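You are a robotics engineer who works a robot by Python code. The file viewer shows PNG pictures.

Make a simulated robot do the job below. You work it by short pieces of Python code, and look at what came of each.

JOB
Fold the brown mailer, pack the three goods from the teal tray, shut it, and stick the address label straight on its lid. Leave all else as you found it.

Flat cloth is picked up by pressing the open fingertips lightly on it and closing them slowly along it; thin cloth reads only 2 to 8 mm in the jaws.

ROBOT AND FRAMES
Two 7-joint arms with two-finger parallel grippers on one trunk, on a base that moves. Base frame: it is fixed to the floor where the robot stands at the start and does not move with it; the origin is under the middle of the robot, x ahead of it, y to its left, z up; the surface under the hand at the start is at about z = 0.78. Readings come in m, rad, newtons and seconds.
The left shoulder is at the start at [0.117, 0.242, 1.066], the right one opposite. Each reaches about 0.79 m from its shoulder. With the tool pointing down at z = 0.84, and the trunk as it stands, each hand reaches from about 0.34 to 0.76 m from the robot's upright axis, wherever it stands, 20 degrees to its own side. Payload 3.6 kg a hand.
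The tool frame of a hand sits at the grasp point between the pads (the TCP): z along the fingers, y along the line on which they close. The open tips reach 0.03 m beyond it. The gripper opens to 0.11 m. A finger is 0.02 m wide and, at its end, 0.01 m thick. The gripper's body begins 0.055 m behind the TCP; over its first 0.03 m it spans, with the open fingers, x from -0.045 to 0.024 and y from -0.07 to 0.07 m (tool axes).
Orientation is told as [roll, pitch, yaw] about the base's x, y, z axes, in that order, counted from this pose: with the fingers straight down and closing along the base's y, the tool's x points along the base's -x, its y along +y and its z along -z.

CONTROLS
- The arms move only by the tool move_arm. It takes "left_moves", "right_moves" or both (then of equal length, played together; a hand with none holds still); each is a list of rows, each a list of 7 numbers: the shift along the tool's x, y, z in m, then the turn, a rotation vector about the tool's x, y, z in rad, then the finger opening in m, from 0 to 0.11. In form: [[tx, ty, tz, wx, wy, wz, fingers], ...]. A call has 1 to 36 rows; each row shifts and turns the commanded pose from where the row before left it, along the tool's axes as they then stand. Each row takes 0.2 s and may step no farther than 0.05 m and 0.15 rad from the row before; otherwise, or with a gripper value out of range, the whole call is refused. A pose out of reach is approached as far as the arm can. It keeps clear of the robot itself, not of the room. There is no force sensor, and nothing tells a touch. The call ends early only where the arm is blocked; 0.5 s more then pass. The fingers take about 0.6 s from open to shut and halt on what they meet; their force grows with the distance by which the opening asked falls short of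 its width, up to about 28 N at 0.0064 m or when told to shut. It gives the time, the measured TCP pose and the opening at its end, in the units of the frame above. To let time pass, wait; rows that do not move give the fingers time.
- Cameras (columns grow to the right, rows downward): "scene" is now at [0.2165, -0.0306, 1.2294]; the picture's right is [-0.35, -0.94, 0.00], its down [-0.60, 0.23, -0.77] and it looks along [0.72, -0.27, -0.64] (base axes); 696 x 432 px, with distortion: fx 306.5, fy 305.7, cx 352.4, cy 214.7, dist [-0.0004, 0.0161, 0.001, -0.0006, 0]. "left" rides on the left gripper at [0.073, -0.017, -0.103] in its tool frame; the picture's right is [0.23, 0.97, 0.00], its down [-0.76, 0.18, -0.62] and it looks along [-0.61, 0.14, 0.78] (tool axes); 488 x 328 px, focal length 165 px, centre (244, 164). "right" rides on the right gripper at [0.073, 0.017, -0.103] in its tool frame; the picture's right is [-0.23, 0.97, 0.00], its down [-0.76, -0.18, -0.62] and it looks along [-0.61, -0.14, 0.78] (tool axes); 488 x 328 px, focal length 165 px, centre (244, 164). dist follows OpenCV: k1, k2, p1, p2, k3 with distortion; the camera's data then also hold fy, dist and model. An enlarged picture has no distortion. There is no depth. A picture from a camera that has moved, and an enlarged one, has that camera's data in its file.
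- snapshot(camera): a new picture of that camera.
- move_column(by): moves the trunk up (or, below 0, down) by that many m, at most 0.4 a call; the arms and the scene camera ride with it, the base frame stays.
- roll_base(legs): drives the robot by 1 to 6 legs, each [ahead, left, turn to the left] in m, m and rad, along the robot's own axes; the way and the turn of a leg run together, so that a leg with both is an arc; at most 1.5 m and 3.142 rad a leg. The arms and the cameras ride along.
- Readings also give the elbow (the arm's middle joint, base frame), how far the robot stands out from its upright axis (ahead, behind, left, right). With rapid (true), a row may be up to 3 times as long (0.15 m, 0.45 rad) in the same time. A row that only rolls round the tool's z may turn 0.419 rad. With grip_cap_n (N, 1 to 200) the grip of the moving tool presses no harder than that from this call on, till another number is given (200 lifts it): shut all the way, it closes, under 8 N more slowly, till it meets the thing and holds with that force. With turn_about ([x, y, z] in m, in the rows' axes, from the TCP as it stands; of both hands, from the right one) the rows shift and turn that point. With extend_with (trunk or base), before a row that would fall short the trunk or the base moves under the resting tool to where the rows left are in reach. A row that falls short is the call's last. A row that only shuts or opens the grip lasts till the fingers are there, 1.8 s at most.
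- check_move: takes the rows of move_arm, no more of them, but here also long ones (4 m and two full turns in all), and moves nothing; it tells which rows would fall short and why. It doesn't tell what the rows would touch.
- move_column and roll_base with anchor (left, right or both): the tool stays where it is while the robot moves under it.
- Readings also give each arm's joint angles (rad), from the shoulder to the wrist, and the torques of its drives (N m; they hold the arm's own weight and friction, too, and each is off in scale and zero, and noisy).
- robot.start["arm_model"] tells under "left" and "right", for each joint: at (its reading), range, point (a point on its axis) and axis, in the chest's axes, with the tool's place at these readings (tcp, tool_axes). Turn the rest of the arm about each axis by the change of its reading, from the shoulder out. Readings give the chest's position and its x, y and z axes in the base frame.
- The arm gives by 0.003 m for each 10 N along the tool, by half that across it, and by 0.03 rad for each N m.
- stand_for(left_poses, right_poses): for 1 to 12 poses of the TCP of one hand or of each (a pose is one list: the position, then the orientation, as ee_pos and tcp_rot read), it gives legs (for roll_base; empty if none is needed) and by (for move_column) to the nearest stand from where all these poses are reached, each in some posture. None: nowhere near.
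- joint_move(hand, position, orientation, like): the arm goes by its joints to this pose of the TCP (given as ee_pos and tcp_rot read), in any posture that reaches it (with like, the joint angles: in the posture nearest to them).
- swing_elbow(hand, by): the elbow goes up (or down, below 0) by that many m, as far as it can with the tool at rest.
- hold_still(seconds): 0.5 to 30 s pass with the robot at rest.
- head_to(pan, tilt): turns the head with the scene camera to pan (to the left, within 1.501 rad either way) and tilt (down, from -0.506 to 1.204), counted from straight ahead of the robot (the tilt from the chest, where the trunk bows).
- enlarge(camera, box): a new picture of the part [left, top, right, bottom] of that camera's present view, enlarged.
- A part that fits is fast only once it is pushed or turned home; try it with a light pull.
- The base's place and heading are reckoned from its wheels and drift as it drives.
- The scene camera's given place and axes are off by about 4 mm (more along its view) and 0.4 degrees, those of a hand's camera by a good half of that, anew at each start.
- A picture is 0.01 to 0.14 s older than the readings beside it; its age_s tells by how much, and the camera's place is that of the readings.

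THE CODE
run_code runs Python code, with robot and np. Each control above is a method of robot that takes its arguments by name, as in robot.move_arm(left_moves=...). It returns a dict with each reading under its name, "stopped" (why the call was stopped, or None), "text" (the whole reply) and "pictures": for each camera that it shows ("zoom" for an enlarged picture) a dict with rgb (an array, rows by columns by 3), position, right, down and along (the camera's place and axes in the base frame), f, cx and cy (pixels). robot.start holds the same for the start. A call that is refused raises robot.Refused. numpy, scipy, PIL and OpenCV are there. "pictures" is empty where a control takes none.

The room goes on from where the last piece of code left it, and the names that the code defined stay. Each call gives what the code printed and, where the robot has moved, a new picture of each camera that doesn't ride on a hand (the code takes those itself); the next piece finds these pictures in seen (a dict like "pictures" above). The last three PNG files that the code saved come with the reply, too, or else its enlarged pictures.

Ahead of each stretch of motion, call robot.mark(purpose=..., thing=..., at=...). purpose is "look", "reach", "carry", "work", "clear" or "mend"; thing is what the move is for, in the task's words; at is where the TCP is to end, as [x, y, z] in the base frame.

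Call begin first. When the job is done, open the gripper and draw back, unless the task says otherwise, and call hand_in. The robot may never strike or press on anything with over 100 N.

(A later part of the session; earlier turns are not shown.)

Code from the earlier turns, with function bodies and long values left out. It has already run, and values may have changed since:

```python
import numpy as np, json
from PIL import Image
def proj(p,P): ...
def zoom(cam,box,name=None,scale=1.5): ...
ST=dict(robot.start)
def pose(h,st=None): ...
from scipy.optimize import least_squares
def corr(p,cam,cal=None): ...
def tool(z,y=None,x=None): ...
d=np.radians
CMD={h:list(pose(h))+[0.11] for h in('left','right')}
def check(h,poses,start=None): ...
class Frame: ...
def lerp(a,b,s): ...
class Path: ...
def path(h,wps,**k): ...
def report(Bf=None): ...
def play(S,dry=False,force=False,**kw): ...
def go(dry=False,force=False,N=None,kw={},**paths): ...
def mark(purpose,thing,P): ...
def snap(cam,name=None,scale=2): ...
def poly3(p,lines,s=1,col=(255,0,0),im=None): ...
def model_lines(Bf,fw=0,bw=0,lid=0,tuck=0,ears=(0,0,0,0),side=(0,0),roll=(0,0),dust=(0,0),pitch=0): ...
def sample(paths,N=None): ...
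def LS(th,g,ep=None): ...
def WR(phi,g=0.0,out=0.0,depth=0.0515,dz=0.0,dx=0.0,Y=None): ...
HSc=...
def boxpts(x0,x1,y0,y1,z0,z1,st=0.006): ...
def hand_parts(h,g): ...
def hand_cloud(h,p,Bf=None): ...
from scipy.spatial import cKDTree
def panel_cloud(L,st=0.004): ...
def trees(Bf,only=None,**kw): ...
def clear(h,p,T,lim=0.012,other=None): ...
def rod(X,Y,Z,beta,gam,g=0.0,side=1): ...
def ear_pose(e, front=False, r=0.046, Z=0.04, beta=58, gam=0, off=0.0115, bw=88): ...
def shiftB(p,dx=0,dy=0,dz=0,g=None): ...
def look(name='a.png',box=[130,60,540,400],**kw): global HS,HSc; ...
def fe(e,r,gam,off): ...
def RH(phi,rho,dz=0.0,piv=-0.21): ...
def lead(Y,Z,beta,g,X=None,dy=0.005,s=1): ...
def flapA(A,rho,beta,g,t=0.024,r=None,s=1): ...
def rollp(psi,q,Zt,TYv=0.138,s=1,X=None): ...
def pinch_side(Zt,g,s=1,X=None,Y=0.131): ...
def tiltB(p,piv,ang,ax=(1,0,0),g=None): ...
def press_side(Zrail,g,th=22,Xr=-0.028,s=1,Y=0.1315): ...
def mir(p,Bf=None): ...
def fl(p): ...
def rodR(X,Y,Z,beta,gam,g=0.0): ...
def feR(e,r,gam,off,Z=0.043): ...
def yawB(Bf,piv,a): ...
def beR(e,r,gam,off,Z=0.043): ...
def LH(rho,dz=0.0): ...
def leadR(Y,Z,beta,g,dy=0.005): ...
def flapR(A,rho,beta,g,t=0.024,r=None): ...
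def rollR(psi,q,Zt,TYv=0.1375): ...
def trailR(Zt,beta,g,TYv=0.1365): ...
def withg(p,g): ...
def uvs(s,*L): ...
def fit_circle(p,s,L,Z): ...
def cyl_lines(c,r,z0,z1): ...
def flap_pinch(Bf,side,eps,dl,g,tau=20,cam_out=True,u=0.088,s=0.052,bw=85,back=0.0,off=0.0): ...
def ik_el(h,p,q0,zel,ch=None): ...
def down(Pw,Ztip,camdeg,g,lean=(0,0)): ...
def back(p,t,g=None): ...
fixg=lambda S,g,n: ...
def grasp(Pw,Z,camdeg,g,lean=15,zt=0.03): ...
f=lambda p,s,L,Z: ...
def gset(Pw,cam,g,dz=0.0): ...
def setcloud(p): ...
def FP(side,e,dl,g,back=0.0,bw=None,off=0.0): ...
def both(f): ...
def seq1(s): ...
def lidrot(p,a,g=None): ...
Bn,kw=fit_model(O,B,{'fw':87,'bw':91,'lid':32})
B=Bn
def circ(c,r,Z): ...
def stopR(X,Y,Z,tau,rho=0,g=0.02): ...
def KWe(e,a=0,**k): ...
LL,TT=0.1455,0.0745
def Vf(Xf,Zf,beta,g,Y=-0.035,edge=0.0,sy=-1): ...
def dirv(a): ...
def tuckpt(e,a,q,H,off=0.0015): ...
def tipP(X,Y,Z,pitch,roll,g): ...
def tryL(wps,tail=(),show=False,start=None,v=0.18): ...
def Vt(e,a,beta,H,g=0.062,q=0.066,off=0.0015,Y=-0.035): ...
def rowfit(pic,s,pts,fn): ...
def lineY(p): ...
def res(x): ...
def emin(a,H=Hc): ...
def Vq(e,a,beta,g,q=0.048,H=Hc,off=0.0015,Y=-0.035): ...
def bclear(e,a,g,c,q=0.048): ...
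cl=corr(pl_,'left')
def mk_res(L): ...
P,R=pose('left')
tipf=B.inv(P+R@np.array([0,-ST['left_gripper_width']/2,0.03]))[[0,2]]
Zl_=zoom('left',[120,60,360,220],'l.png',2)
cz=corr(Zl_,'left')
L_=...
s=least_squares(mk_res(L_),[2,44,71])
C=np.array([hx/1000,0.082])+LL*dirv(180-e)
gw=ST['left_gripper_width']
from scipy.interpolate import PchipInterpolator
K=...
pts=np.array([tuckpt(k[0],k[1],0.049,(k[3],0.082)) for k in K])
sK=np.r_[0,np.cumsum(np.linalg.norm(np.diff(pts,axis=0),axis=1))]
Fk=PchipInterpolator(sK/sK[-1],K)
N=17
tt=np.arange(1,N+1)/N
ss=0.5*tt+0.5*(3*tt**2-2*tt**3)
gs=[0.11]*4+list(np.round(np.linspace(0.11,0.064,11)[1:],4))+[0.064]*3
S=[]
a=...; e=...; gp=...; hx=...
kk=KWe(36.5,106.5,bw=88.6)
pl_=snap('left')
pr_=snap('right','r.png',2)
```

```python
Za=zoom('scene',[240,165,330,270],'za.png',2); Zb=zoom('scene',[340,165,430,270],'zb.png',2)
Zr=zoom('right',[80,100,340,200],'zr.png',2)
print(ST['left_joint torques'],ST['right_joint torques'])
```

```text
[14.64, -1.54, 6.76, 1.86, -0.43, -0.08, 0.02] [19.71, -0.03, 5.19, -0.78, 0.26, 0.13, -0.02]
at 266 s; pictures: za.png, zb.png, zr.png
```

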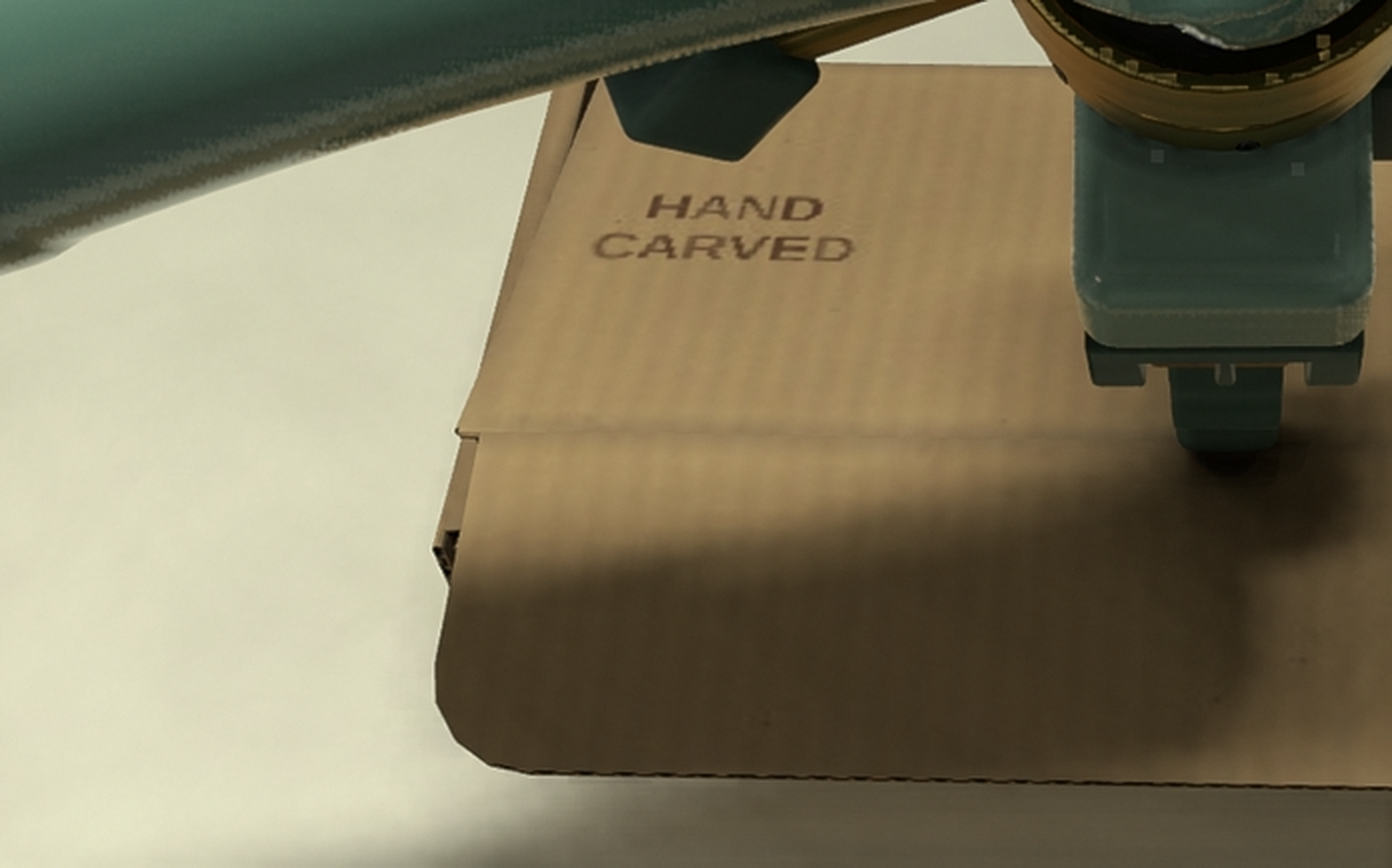

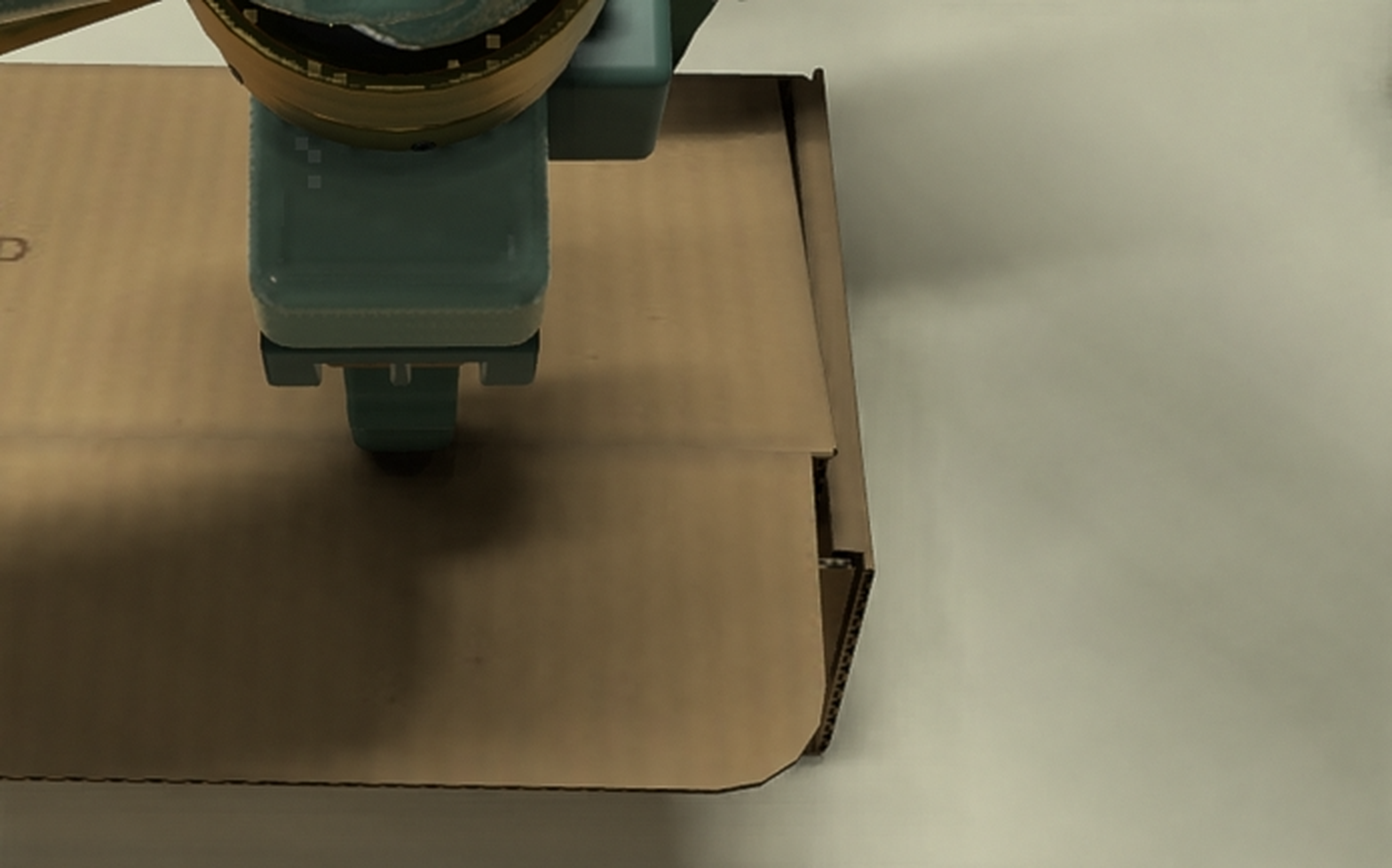

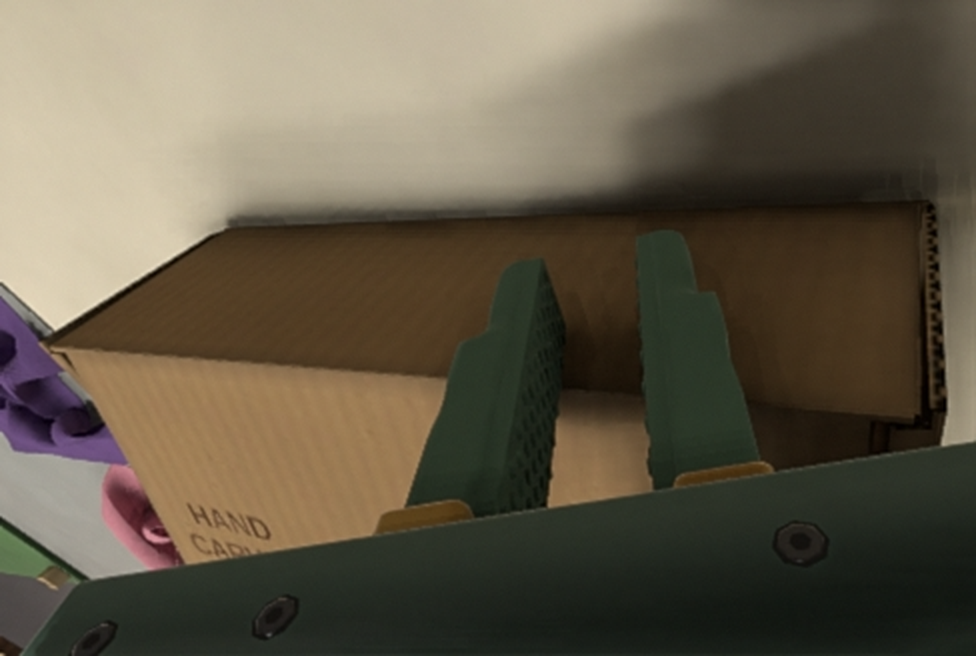

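```python
ca,cb=corr(Za,'scene'),corr(Zb,'scene')
def geo(x):
    dx,dy,yw,e,a,hx,fx=x; H=np.array([hx/1000,0.082])
    F_=Frame(B.p([dx/1000,dy/1000,0]),B.yaw+d(yw))
    P={'C':H+LL*dirv(180-e)+0.0015*dirv(90-e),'T':tuckpt(e,a,TT,H),'Ti':tuckpt(e,a,TT,H,-0.0015),'H':H+0.0015*dirv(90-e),'SF':np.array([-0.0755,0.0825]),'SB':np.array([0.0755,0.0835]),'BF':np.array([-0.0755,0.0]),
       'FI':np.array([fx/1000,0.082]),'FO':np.array([fx/1000-0.003,0.082]),'BW':np.array([-0.076,0.0])}
    return F_,P
def fitall(pts,lines,x0,prior=(0.02,0.02,0.02,0.01,0.01,0.05,0.05)):
    def res(x):
        F_,P=geo(x); r=[]
        for p,s,k,Y,u,v in pts:
            W=F_.p([P[k][0],Y,P[k][1]]); r+=list((proj(p,W)-[(u+.5)/s-.5,(v+.5)/s-.5])/p['f']*np.linalg.norm(W-p['position'])*1000)
        for p,s,k,L in lines:
            W=[F_.p([P[k][0],y,P[k][1]]) for y in(-0.1,0.1)]; r+=list(np.array(rowfit(p,s,L,W))*np.linalg.norm(np.mean(W,0)-p['position'])*1000)
        return np.r_[r,(np.array(x)-x0)*np.array(prior)]
    s=least_squares(res,x0); print(dict(zip('dx dy yaw e a hx fx'.split(),np.round(s.x,1).tolist())),np.round(s.fun[:-7],1).tolist()); return s.x
pts=[(ca,2,'C',0.125,456,429),(cb,2,'C',-0.125,836,451),(ca,2,'SF',0.137,433,548),(cb,2,'SF',-0.137,874,570),(cb,2,'SB',-0.137,823,69),(cb,2,'BF',-0.137,827,752)]
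lines=[(ca,2,'T',[(540,770),(1380,786)]),(cb,2,'T',[(700,790)]),(cb,2,'H',[(690,73),(100,63)]),(cb,2,'FI',[(835,559)])]
X_=fitall(pts,lines,np.array([0,0,0,15,38,71,-76.]))
```

```text
{'dx': 4.3, 'dy': -2.7, 'yaw': -1.5, 'e': 13.3, 'a': 20.3, 'hx': 72.0, 'fx': -72.8} [-0.1, 0.2, 0.3, -0.1, 0.3, -0.3, 0.0, -0.2, -0.1, -0.9, -0.4, 1.3, -0.1, -0.1, 0.2, 0.1, -0.0, -0.0]
at 266 s; pictures: none, as the robot has not moved
```

```python
B,_=geo(X_); B_prev=Bn
P,R=pose('right')
print('R finger faces',[np.round(B.inv(P+R@np.array([-0.01,y,z]))*1000,1).tolist() for y in(-0.02,-0.01,0.01,0.02) for z in (0.03,0.01)])
Hc=(0.0725,0.082); YL=-0.064; G=0.085
def arc(a,e=13,q=0.059,off=0.0015,c=0.005):
    b=np.degrees(np.arcsin((q*np.sin(d(a))+c)/G))-e
    return Vq(e,a,b,G,q=q,H=Hc,off=off,Y=YL)
hop1=shiftB(lerp(CMD['left'],arc(20.3,e=13.3),0.45),0,0,0.012)
hop2=shiftB(arc(20.3,e=13.3),0,0,0.007)
bend=[arc(20.3,e=13.3),arc(32),arc(45,off=0.0),arc(58,off=-0.001),arc(70,off=-0.0015)]
oc=hand_cloud('right',CMD['right'])
for p in [hop1,hop2]+bend: print(np.round(B.inv(p[0])*1000), min((round(cKDTree(v).query(w)[0].min()*1000),k,j) for k,v in oc.items() for j,w in hand_cloud('left',p).items()))
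future=[Vf(-0.068,0.054,40,G,YL),Vf(-0.066,0.10,40,G,YL),Vf(-0.052,0.14,40,G,YL)]
t=check('left',[hop1,hop2]+bend+future); print(t)
```

```text
R finger faces [[73.6, -44.9, 65.4], [73.8, -51.8, 84.1], [73.8, -54.3, 61.9], [74.0, -61.1, 80.7], [74.3, -73.0, 55.0], [74.5, -79.9, 73.8], [74.5, -82.4, 51.6], [74.7, -89.3, 70.3]]
[-61. -47. 164.] (25, 'box', 'body')
[-88. -64. 150.] (40, 'box', 'body')
[-88. -64. 143.] (39, 'box', 'body')
[-90. -64. 135.] (51, 'box', 'body')
[-90. -64. 126.] (61, 'box', 'body')
[-86. -64. 118.] (67, 'box', 'body')
[-80. -64. 113.] (67, 'box', 'f+')
every row is in reach
at 266 s; pictures: scene
```

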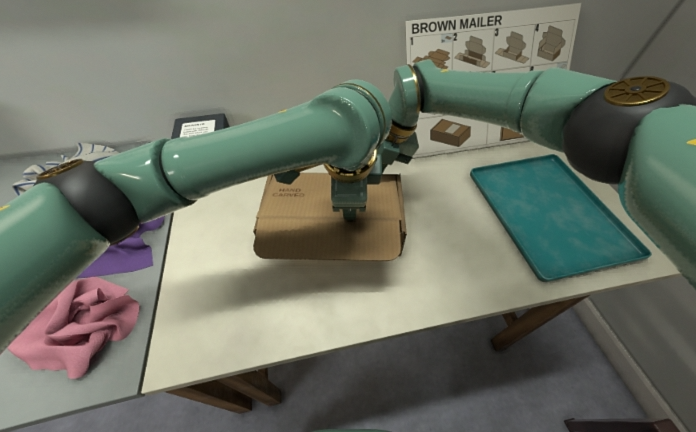

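```python
mark('mend','tuck flap of the mailer',bend[-1][0])
S1=sample({'left':path('left',[hop1,hop2],v=0.1,w=0.5,blend=0.01)})['left']
S1=[withg(p,G) if i>=1 else withg(p,0.075) for i,p in enumerate(S1)]
S2=sample({'left':Path(hop2,bend,v=0.04,w=0.35,blend=0.003)})['left']
r=play({'left':S1+S2}); report(B)
def KB(e,a,hx=0.0725,fx=-0.0728):
    bw=90+np.degrees((0.0745-hx)/0.0805); return KWe(e,a,bw=bw,lid=180-e-bw,fw=90+np.degrees((fx+0.073)/0.0805))
def views(e,a,**k):
    global pl_,pr_
    kk=KB(e,a,**k); M=model_lines(B,**kk); L=[M[j] for j in('lid','tuck','fw')]
    look('a.png',box=[210,130,450,290]); Image.fromarray(poly3(HSc,L,1.5)).save('a.png')
    pl_=snap('left'); Image.fromarray(poly3(pl_,L,2)).save('l.png')
    pr_=snap('right'); Image.fromarray(poly3(corr(pr_,'right'),[M['lid'],M['bw']],2)).save('r.png')
views(13,70)
```

```text
15 rows, t= 269.9
left tcp [ 24.  -53.5 113.6] err mm [-2.5  0.   1.1] mrad [ 1. -0.  1.] g 0.086 q [ 1.23  0.15 -1.47  1.88  1.29 -2.17  0.74] elb [-0.02  0.25  0.24]
right tcp [ 185.1 -100.9   86.3] err mm [ 0.2  1.6 -1.9] mrad [-0. -1. -3.] g 0.0198 q [ 1.67  0.13 -1.97  0.83 -1.34  1.2   0.2 ] elb [-0.09 -0.26  0.35]
left tcp [-82.8 -64.5 113.6] err mm [-2.5 -0.5  1.1] mrad [1. 0. 1.] g 0.086 q [ 1.23  0.15 -1.47  1.88  1.29 -2.17  0.74] elb [-0.19  0.22  0.24]
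right tcp [ 85.  -73.8  86.3] err mm [-0.2  1.6 -1.9] mrad [-0. -1. -3.] g 0.0198 q [ 1.67  0.13 -1.97  0.83 -1.34  1.2   0.2 ] elb [-0.14 -0.29  0.35]
at 270 s; pictures: scene, a.png, l.png, r.png
```

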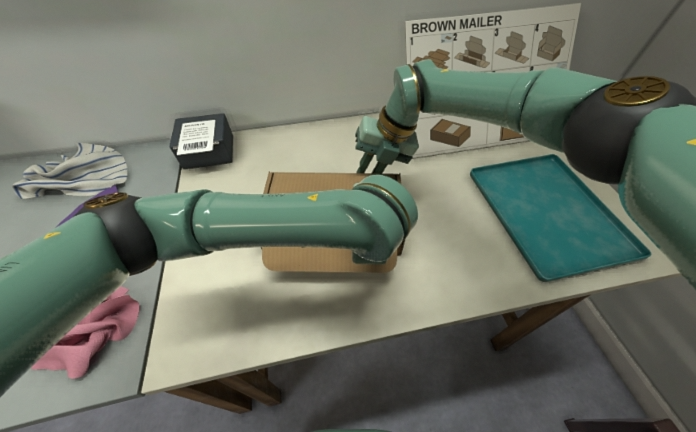

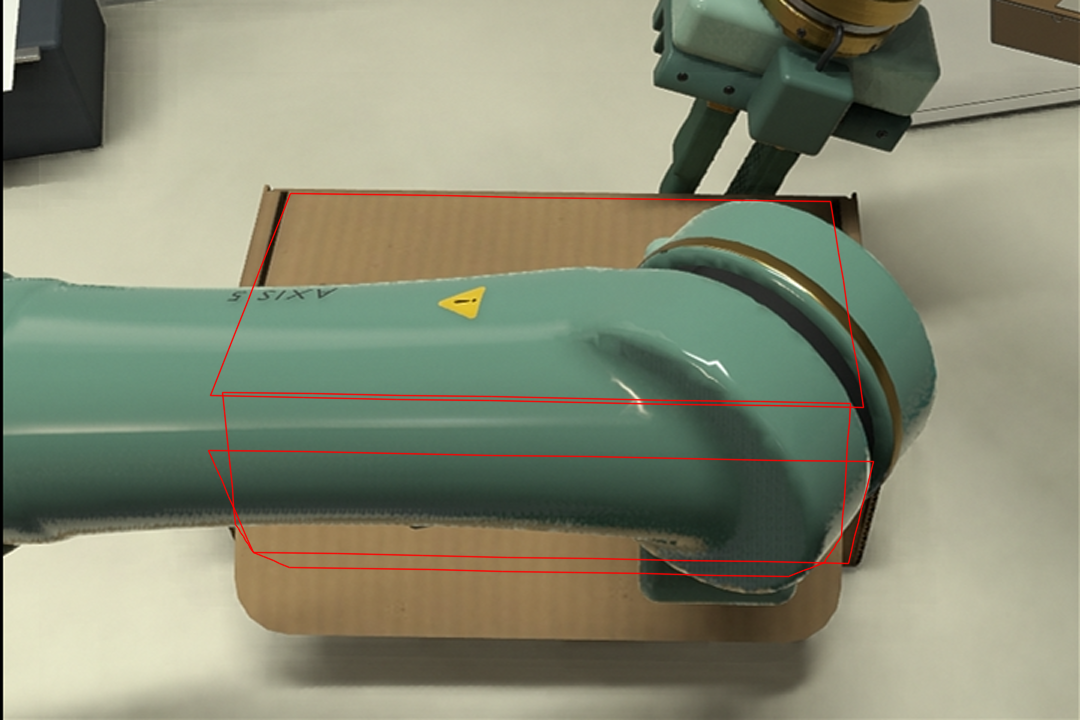

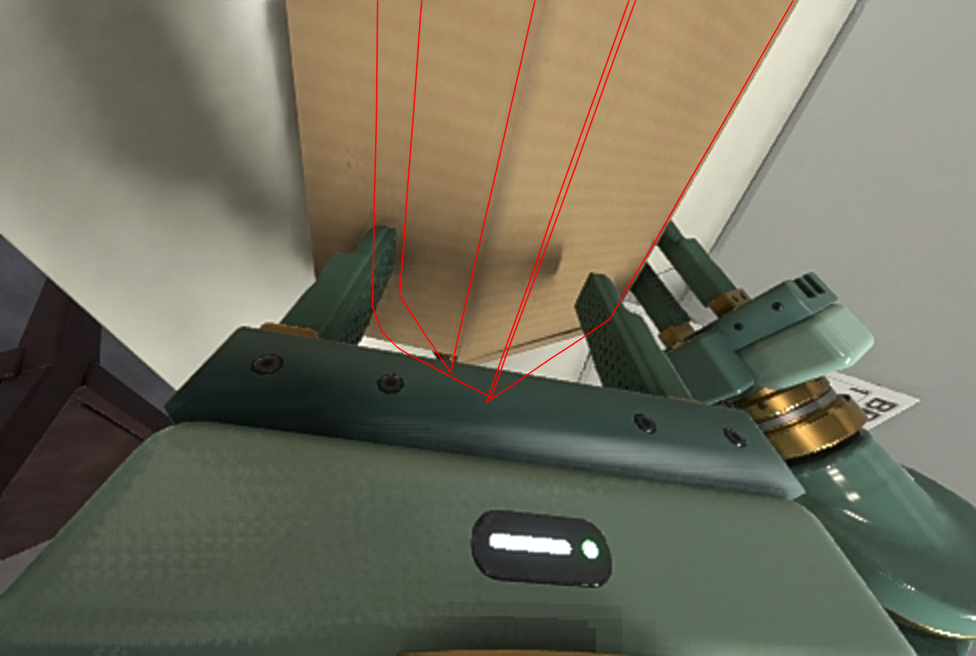

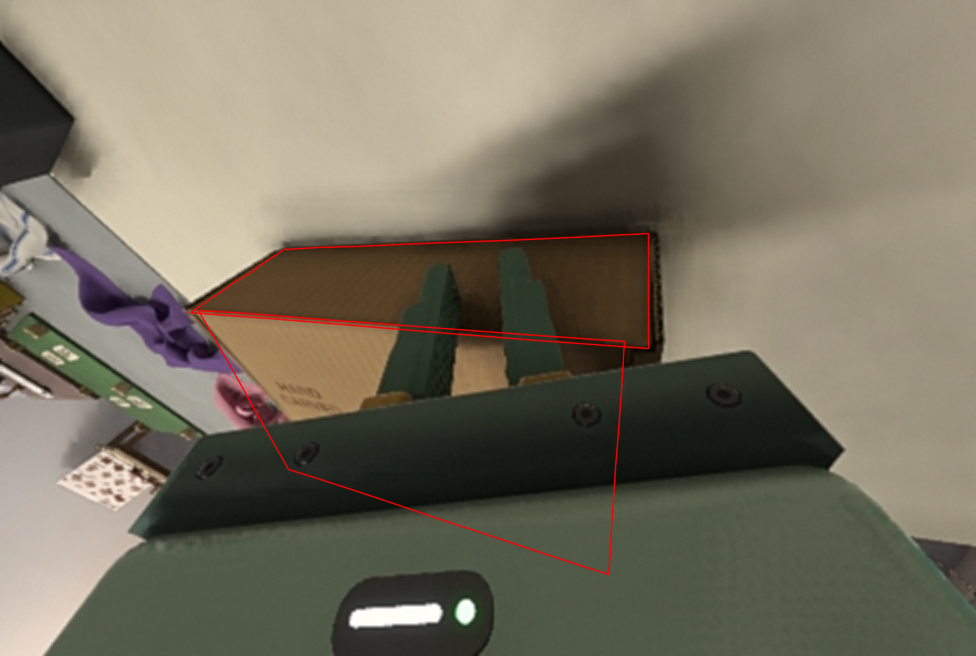

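```python
Hc=(0.0723,0.082)
bend=[Vq(2.3,55,33,G,q=0.037,H=Hc,off=0.0015-0.0040,Y=YL),Vq(2.6,70,35,G,q=0.0365,H=Hc,off=0.0015-0.0052,Y=YL),Vq(3,81,36,G,q=0.036,H=Hc,off=0.0015-0.0062,Y=YL),Vq(3,91,36,G,q=0.036,H=Hc,off=0.0015-0.0075,Y=YL)]
def ftip(p=None):
    P,R,g_=p or (*pose('left'),ST['left_gripper_width']); return np.round(B.inv(P+R@np.array([0,-g_/2,0.03]))*1000,1)
print([ftip(p).tolist() for p in [CMD['left']]+bend])
mark('work','tuck flap of the mailer',bend[-1][0])
r=go(left=path('left',bend,v=0.03,w=0.3,blend=0.002)); report(B); print(ftip())
views(3,90)
```

```text
[[-100.1, -64.0, 64.4], [-93.5, -64.0, 56.9], [-83.7, -64.0, 53.5], [-75.9, -64.0, 53.4], [-68.3, -64.0, 53.4]]
7 rows, t= 271.6
left tcp [ 40.5 -60.5 106.9] err mm [-14.   -0.4   4.2] mrad [11. 52. -9.] g 0.0887 q [ 1.23  0.14 -1.47  1.81  1.22 -2.08  0.64] elb [-0.01  0.25  0.24]
right tcp [ 190.  -104.3   88.4] err mm [ 5.1 -1.8  0.2] mrad [ -6. -23.  -7.] g 0.0198 q [ 1.67  0.13 -1.97  0.81 -1.35  1.19  0.19] elb [-0.09 -0.26  0.35]
left tcp [-65.  -67.6 106.9] err mm [-13.5  -3.6   4.2] mrad [-1. 53. -9.] g 0.0887 q [ 1.23  0.14 -1.47  1.81  1.22 -2.08  0.64] elb [-0.19  0.22  0.24]
right tcp [ 90.5 -76.   88.4] err mm [ 5.3 -0.6  0.2] mrad [ -1. -24.  -7.] g 0.0198 q [ 1.67  0.13 -1.97  0.81 -1.35  1.19  0.19] elb [-0.14 -0.29  0.35]
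[-85.9 -67.4  57.6]
at 272 s; pictures: scene, a.png, l.png, r.png
```

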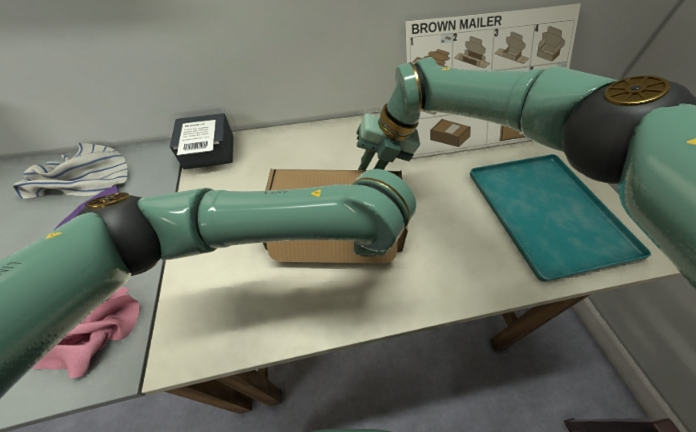

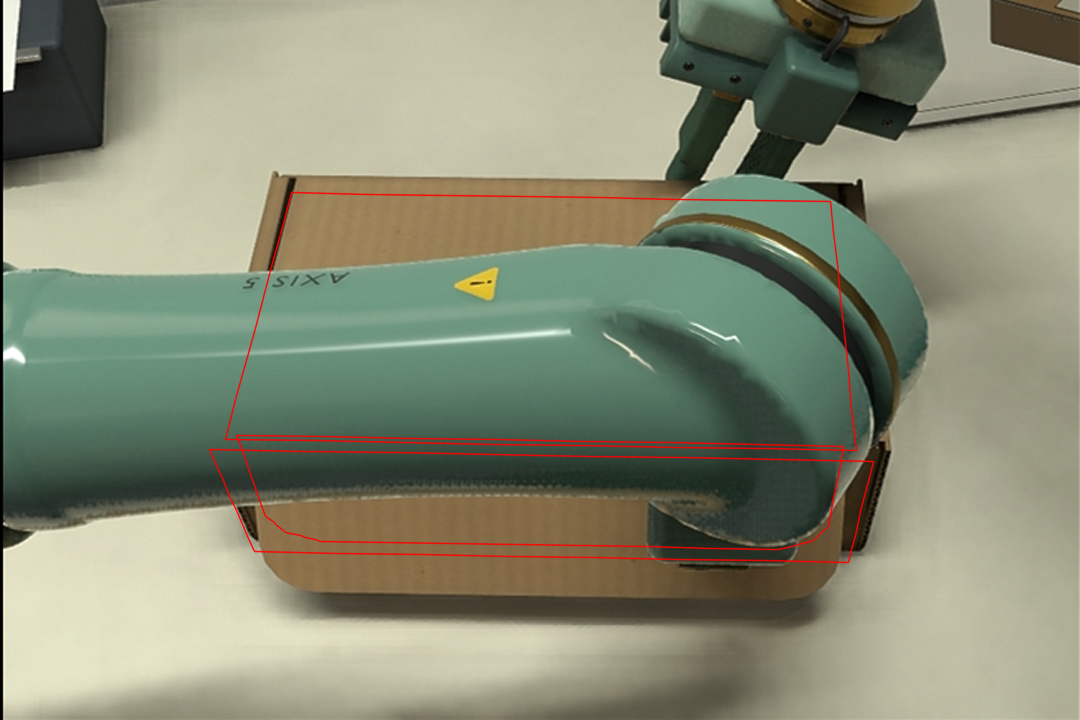

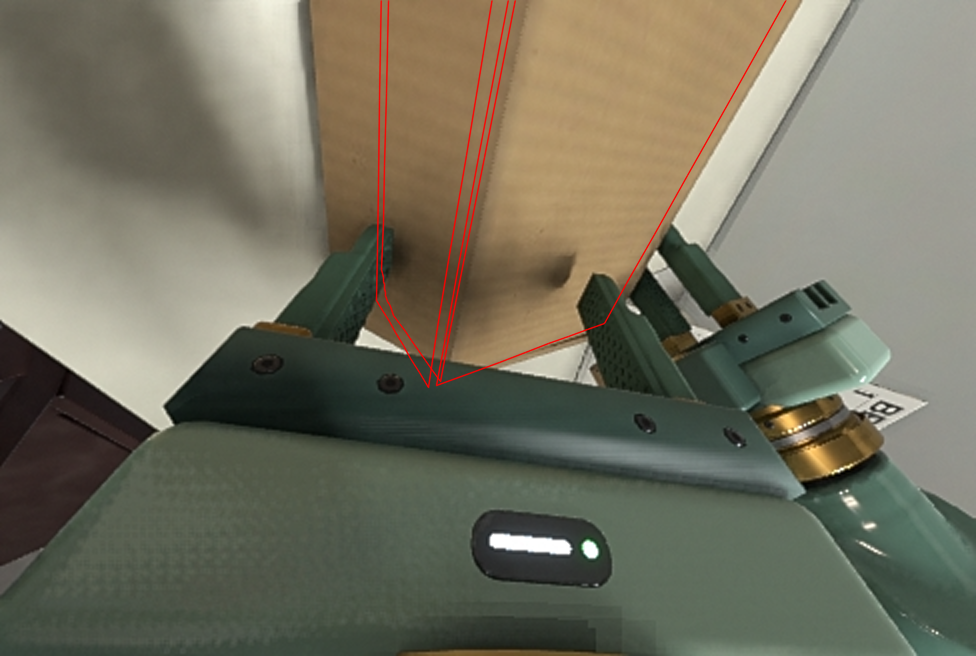

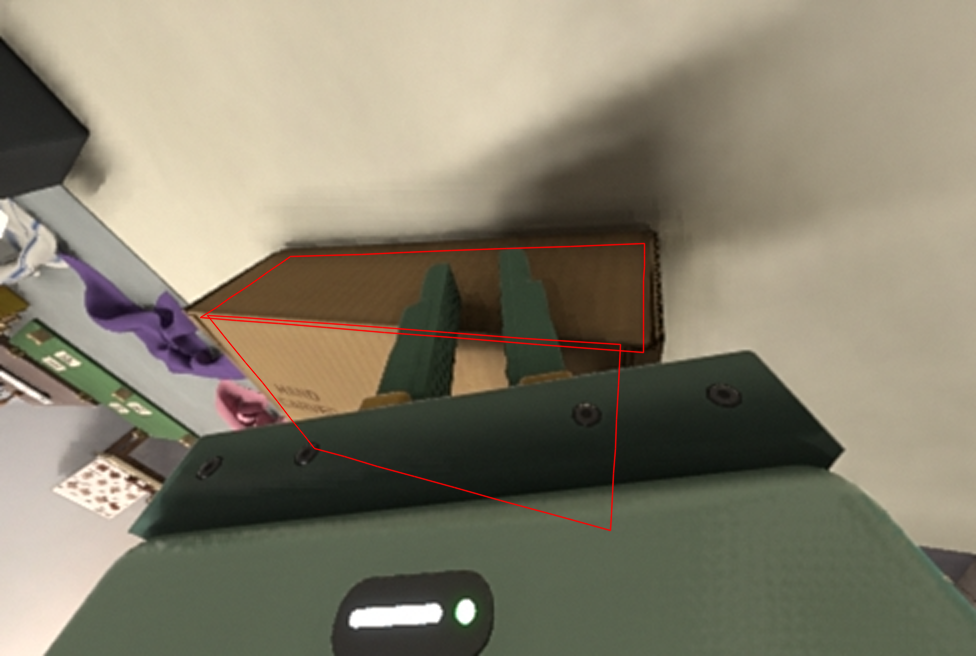

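```python
wp=[Vf(-0.0705,0.061,36,G,YL),Vf(-0.0705,0.068,36,G,YL)]
mark('work','tuck flap of the mailer',wp[-1][0])
r=go(left=path('left',wp,v=0.02,w=0.3,blend=0.002)); report(B); print(ftip())
views(7,80)
```

```text
5 rows, t= 273.1
left tcp [ 43.9 -59.6 116.2] err mm [-8.4 -0.  -1.1] mrad [ 6. 27. -2.] g 0.0879 q [ 1.25  0.15 -1.46  1.83  1.22 -2.11  0.66] elb [-0.01  0.25  0.25]
right tcp [ 191.1 -105.5   87. ] err mm [ 6.2 -3.  -1.2] mrad [ -6. -18.  -7.] g 0.0198 q [ 1.67  0.13 -1.97  0.82 -1.35  1.2   0.2 ] elb [-0.09 -0.26  0.35]
left tcp [-61.9 -65.9 116.2] err mm [-8.2 -1.9 -1.1] mrad [ 0. 27. -2.] g 0.0879 q [ 1.25  0.15 -1.46  1.83  1.22 -2.11  0.66] elb [-0.19  0.22  0.25]
right tcp [ 91.9 -76.9  87. ] err mm [ 6.7 -1.5 -1.2] mrad [ -2. -19.  -7.] g 0.0198 q [ 1.67  0.13 -1.97  0.82 -1.35  1.2   0.2 ] elb [-0.14 -0.29  0.35]
[-81.2 -65.9  66.6]
at 273 s; pictures: scene, a.png, l.png, r.png
```

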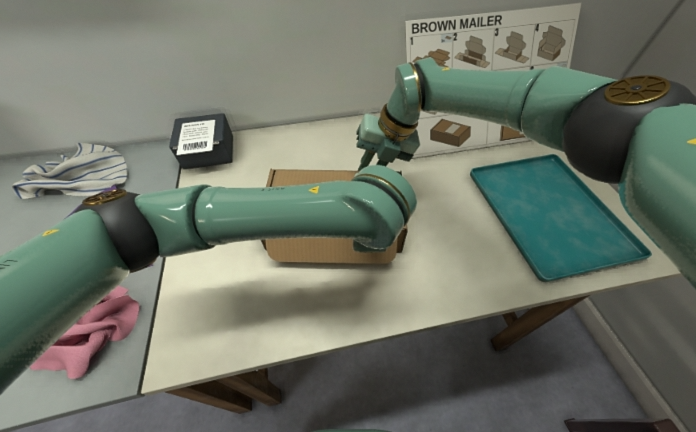

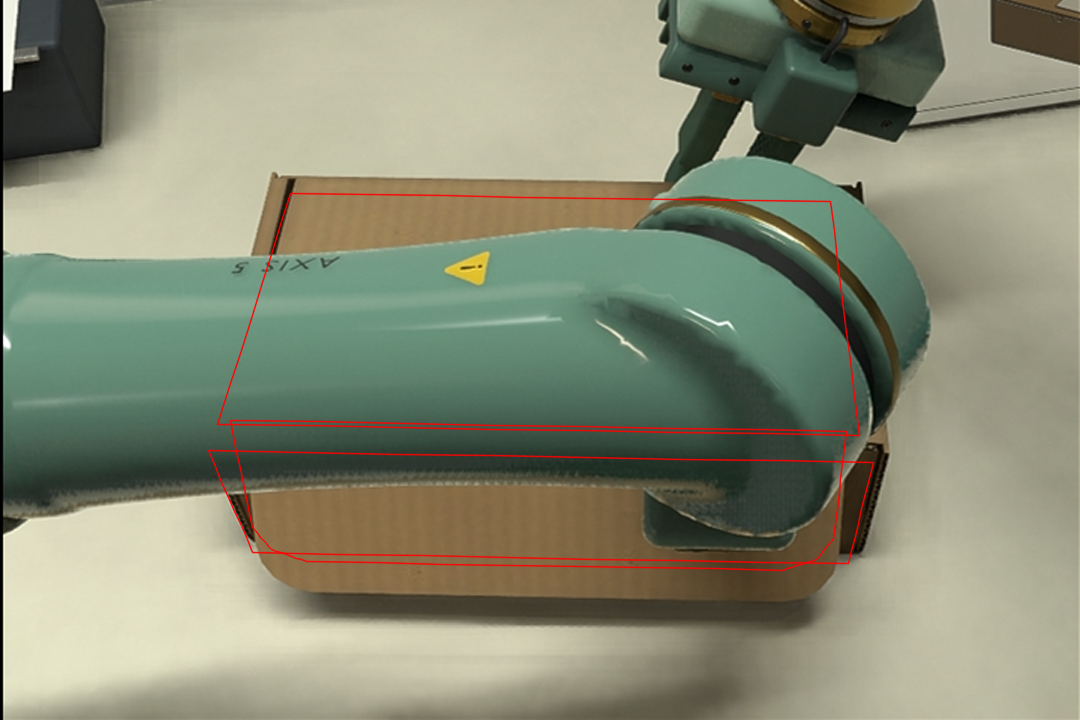

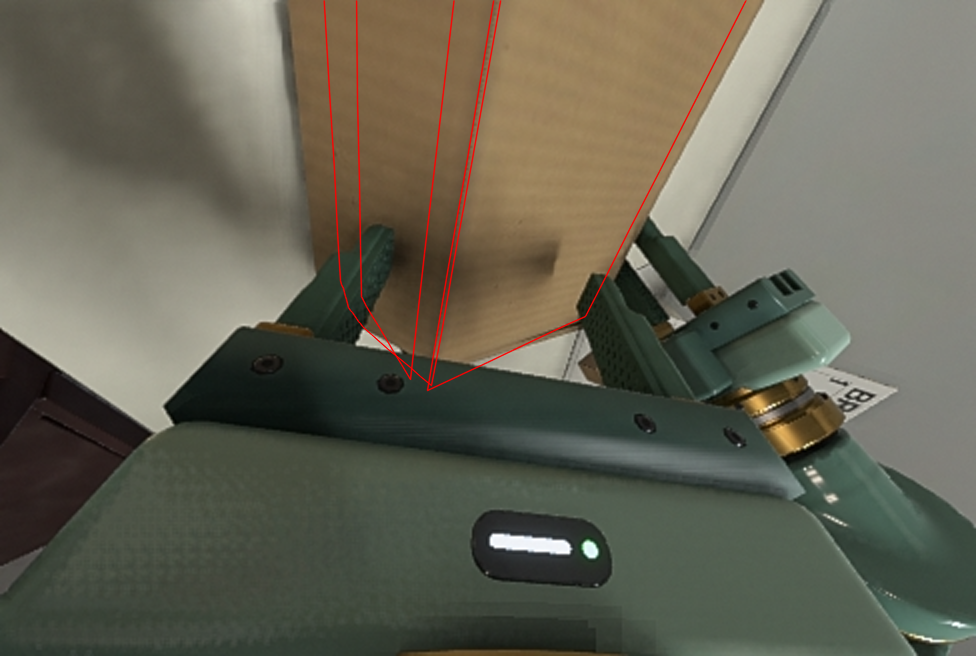

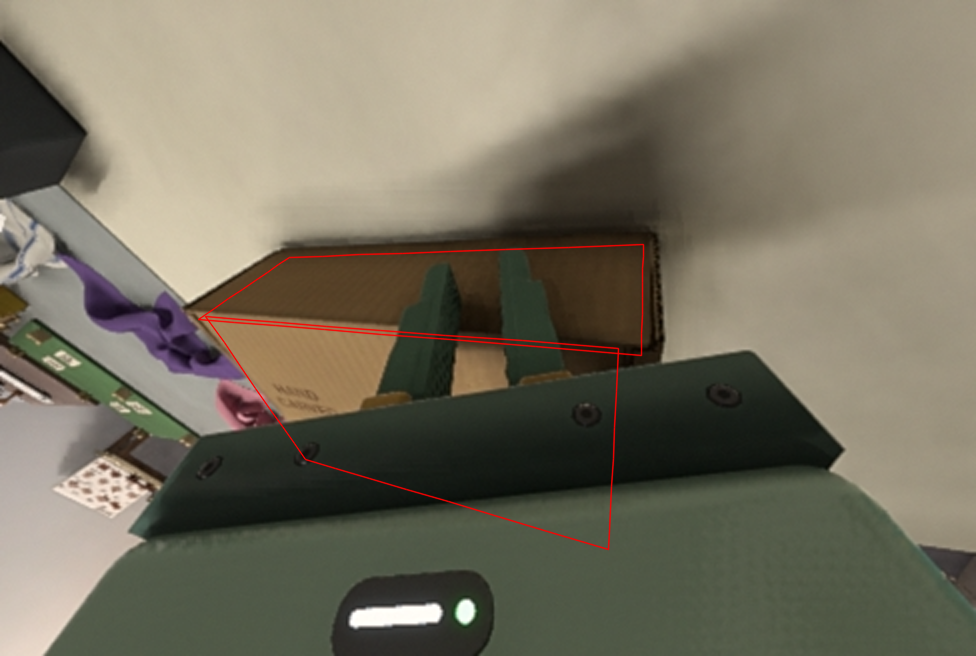

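```python
Hc=(0.072,0.082)
def sideP(e,a,Ytip,g,q=0.053,tilt=10,roll=0,H=None,off=0.0):
    """left jaws astride the tuck's left end, tips at Ytip; camera on the crease side; roll: extra turn about Y"""
    p=tuckpt(e,a,q,H or Hc,off); t2=dirv(180-e+a+roll); t=np.array([t2[0],0,t2[1]])
    z=np.array([0,-1,0])*np.cos(d(tilt))+t*np.sin(d(tilt)); R=tool(z,x=-t)
    tip=np.array([p[0],0.11,p[1]])+z*(0.11-Ytip)/np.cos(d(tilt))
    return B.pose(tip-z*0.03,R,g)
PP=sideP(13,20,0.145,0.04)
e1=Vf(-0.096,0.076,34,G,YL); e2=Vf(-0.108,0.105,30,G,YL); e3=Vf(-0.112,0.14,28,G,YL+0.01)
def tipmove(p,X,Y,Z,g): R=p[1]; return (B.p([X,Y,Z])-R[:,2]*0.03,R,g)
e4=tipmove(lerp(e3,PP,0.45),-0.10,0.07,0.175,0.06)
e5=tipmove(lerp(e3,PP,0.85),-0.115,0.155,0.14,0.045)
S=sample({'left':path('left',[e1,e2,e3,e4,e5,PP],v=0.14,blend=0.012)})['left']
Tq=trees(B,only=('lid','tuck','dL','outL','inL','fw'),**KB(13,20))
for p in S: print(np.round(B.inv(p[0]+p[1][:,2]*0.03)*1000),clear('left',p,Tq,0.025,oc))
fut=[sideP(13,20,0.1,0.04),sideP(28,55,0.1,0.0),sideP(44,98,0.1,0.0,roll=4)]
print(len(S),check('left',S+fut))
ps=corr(seen['scene'],'scene')
print('pink',f(ps,1,[(140,305),(120,285),(85,280),(125,335),(80,378)],0.02),'purple',f(ps,1,[(165,212),(160,240),(150,265)],0.01))
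print('wrist',[np.round(B.inv(p[0]-p[1][:,2]*0.19)*1000).tolist() for p in [PP]+fut])
```

```text
[-47. -64.  96.] zmin body 125 | body-tuck 24, f+-lid 20, f--fw 9, f--tuck 2
[-66. -64. 113.] zmin body 148 | f--tuck 1
[-72. -60. 139.] zmin body 179 | f--tuck 6
[-75. -47. 160.] zmin body 200 | 
[-78. -30. 162.] zmin body 194 | 
[-81. -12. 164.] zmin body 188 | 
[-84.   5. 166.] zmin body 182 | 
[-88.  22. 168.] zmin body 175 | 
[-92.  40. 171.] zmin body 169 | 
[-97.  58. 173.] zmin body 163 | 
[-100.   74.  173.] zmin body 154 | 
[-102.   87.  168.] zmin body 141 | f--tuck 24
[-104.  100.  162.] zmin body 128 | f--tuck 18
[-107.  113.  157.] zmin body 116 | f--tuck 14
[-109.  127.  151.] zmin body 104 | f--tuck 17
[-112.  141.  146.] zmin body 93 | 
[-114.  151.  139.] zmin body 81 | 
[-115.  151.  127.] zmin body 63 | 
[-116.  147.  114.] zmin body 44 | 
[-116.  145.  109.] zmin body 36 | 
20 every row is in reach
pink [[-190.5, 322.5], [-154.5, 373.9], [-145.5, 440.1], [-240.0, 324.3], [-301.0, 359.9]] purple [[18.7, 366.6], [-52.6, 348.9], [-108.9, 345.3]]
wrist [[-78.0, 362.0, 114.0], [-86.0, 317.0, 113.0], [-71.0, 317.0, 143.0], [-45.0, 317.0, 171.0]]
at 273 s; pictures: scene
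```

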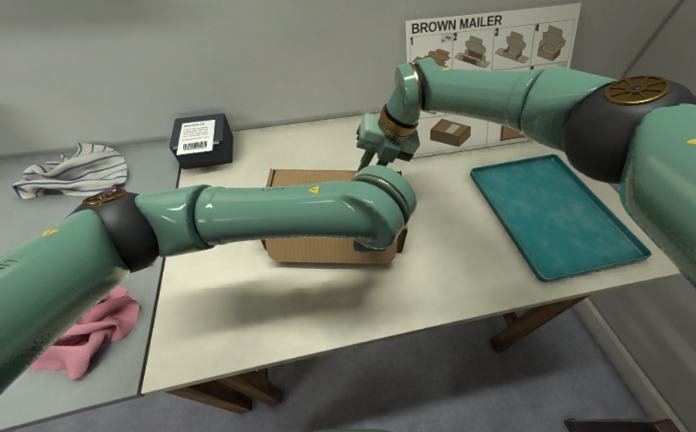

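```python
S0=sample({'left':path('left',[e1],v=0.05)})['left']
S=S0+sample({'left':Path(e1,[e2,e3,e4,e5,PP],v=0.14,blend=0.012)})['left']
mark('mend','tuck flap of the mailer',PP[0])
r=play({'left':S}); report(B)
views(13,20)
```

```text
23 rows, t= 278.3
left tcp [ 49.2 185.8 108.3] err mm [-2.  -0.  -1.4] mrad [  1. -12.   6.] g 0.0402 q [ 0.45  0.61 -0.28  1.39  2.86 -2.01 -2.63] elb [-0.15  0.43  0.15]
right tcp [ 183.2 -101.    85.7] err mm [-1.7  1.5 -2.5] mrad [3. 1. 0.] g 0.0198 q [ 1.67  0.13 -1.97  0.83 -1.34  1.21  0.19] elb [-0.09 -0.26  0.35]
left tcp [-113.   174.1  108.3] err mm [-1.9 -0.5 -1.4] mrad [  4. -11.   6.] g 0.0402 q [ 0.45  0.61 -0.28  1.39  2.86 -2.01 -2.63] elb [-0.37  0.37  0.15]
right tcp [ 83.2 -74.3  85.7] err mm [-2.   1.  -2.5] mrad [3. 2. 0.] g 0.0198 q [ 1.67  0.13 -1.97  0.83 -1.34  1.21  0.19] elb [-0.14 -0.29  0.35]
at 278 s; pictures: scene, a.png, l.png, r.png
```

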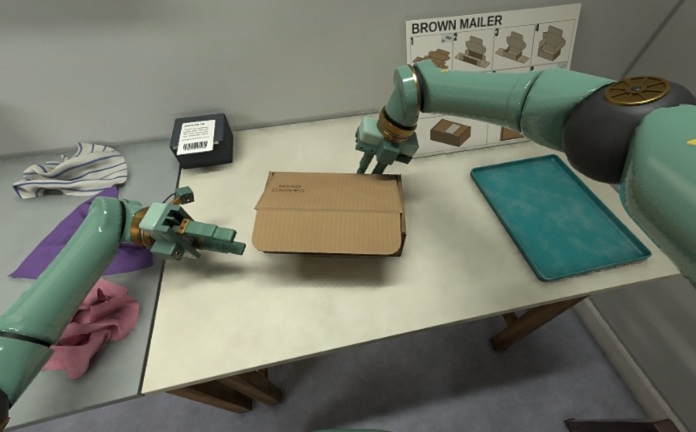

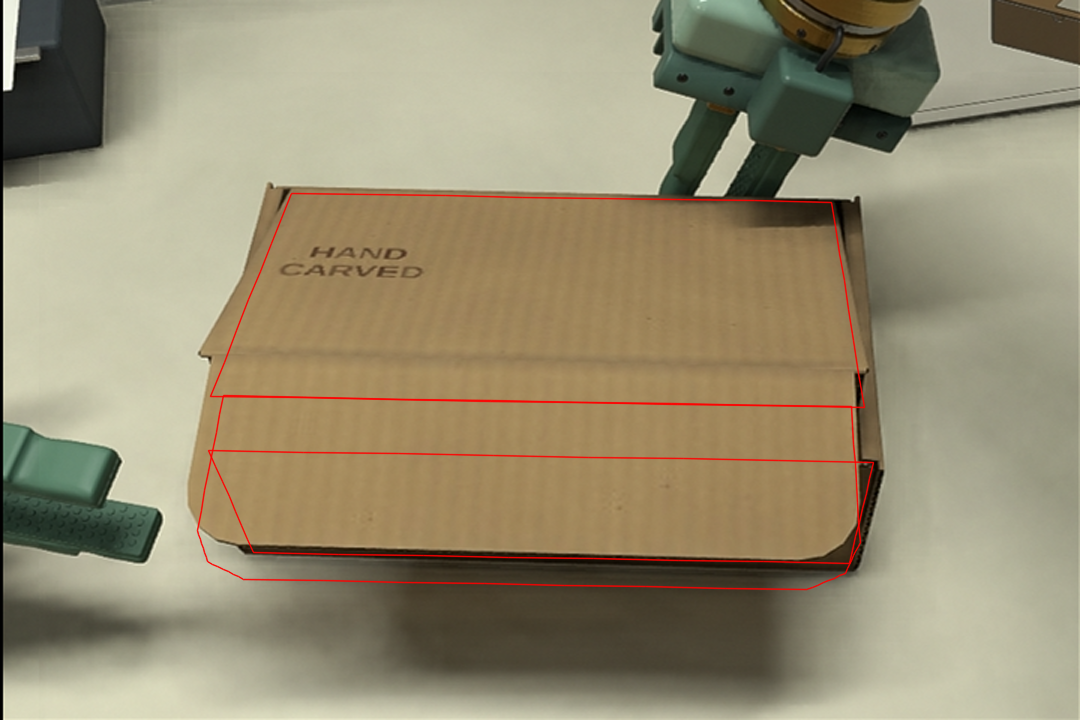

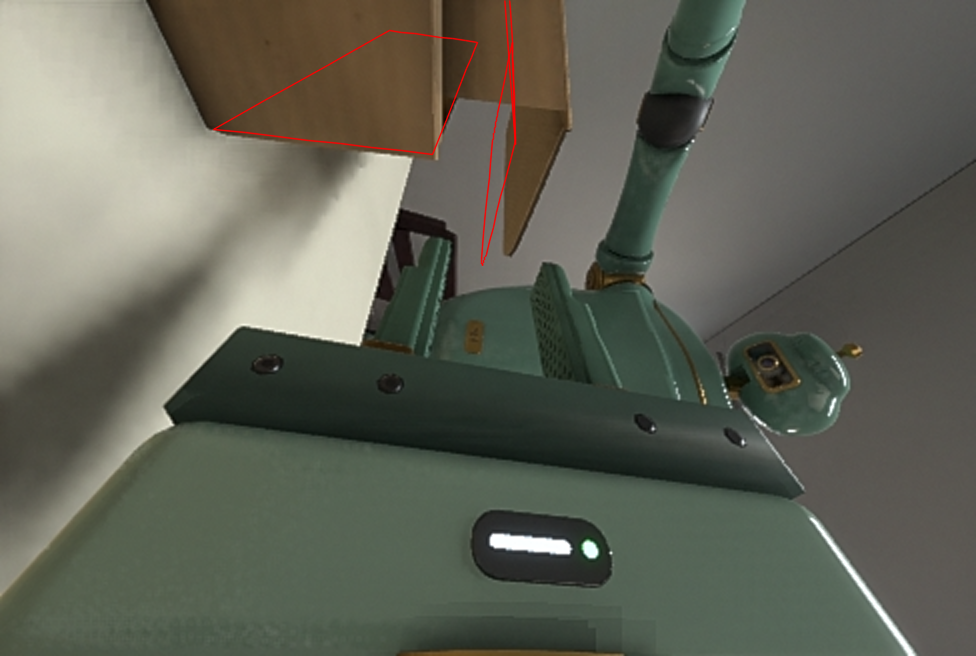

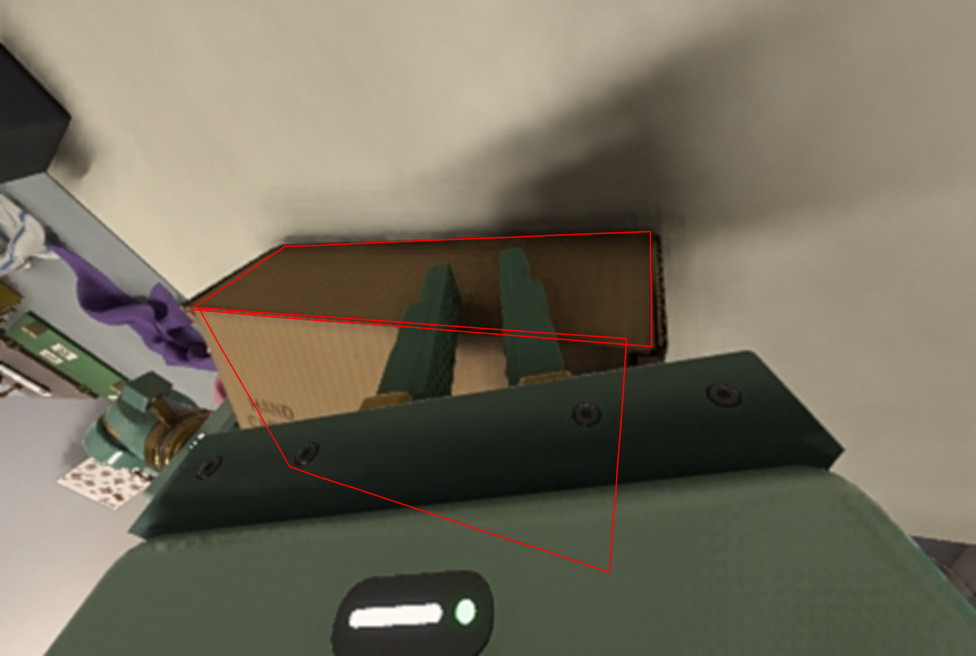

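```python
Za=zoom('scene',[240,165,330,270],'za.png',2); Zb=zoom('scene',[340,165,430,270],'zb.png',2)
Zl_=zoom('left',[150,0,350,145],'zl.png',2)
```

```text
at 278 s; pictures: za.png, zb.png, zl.png
```

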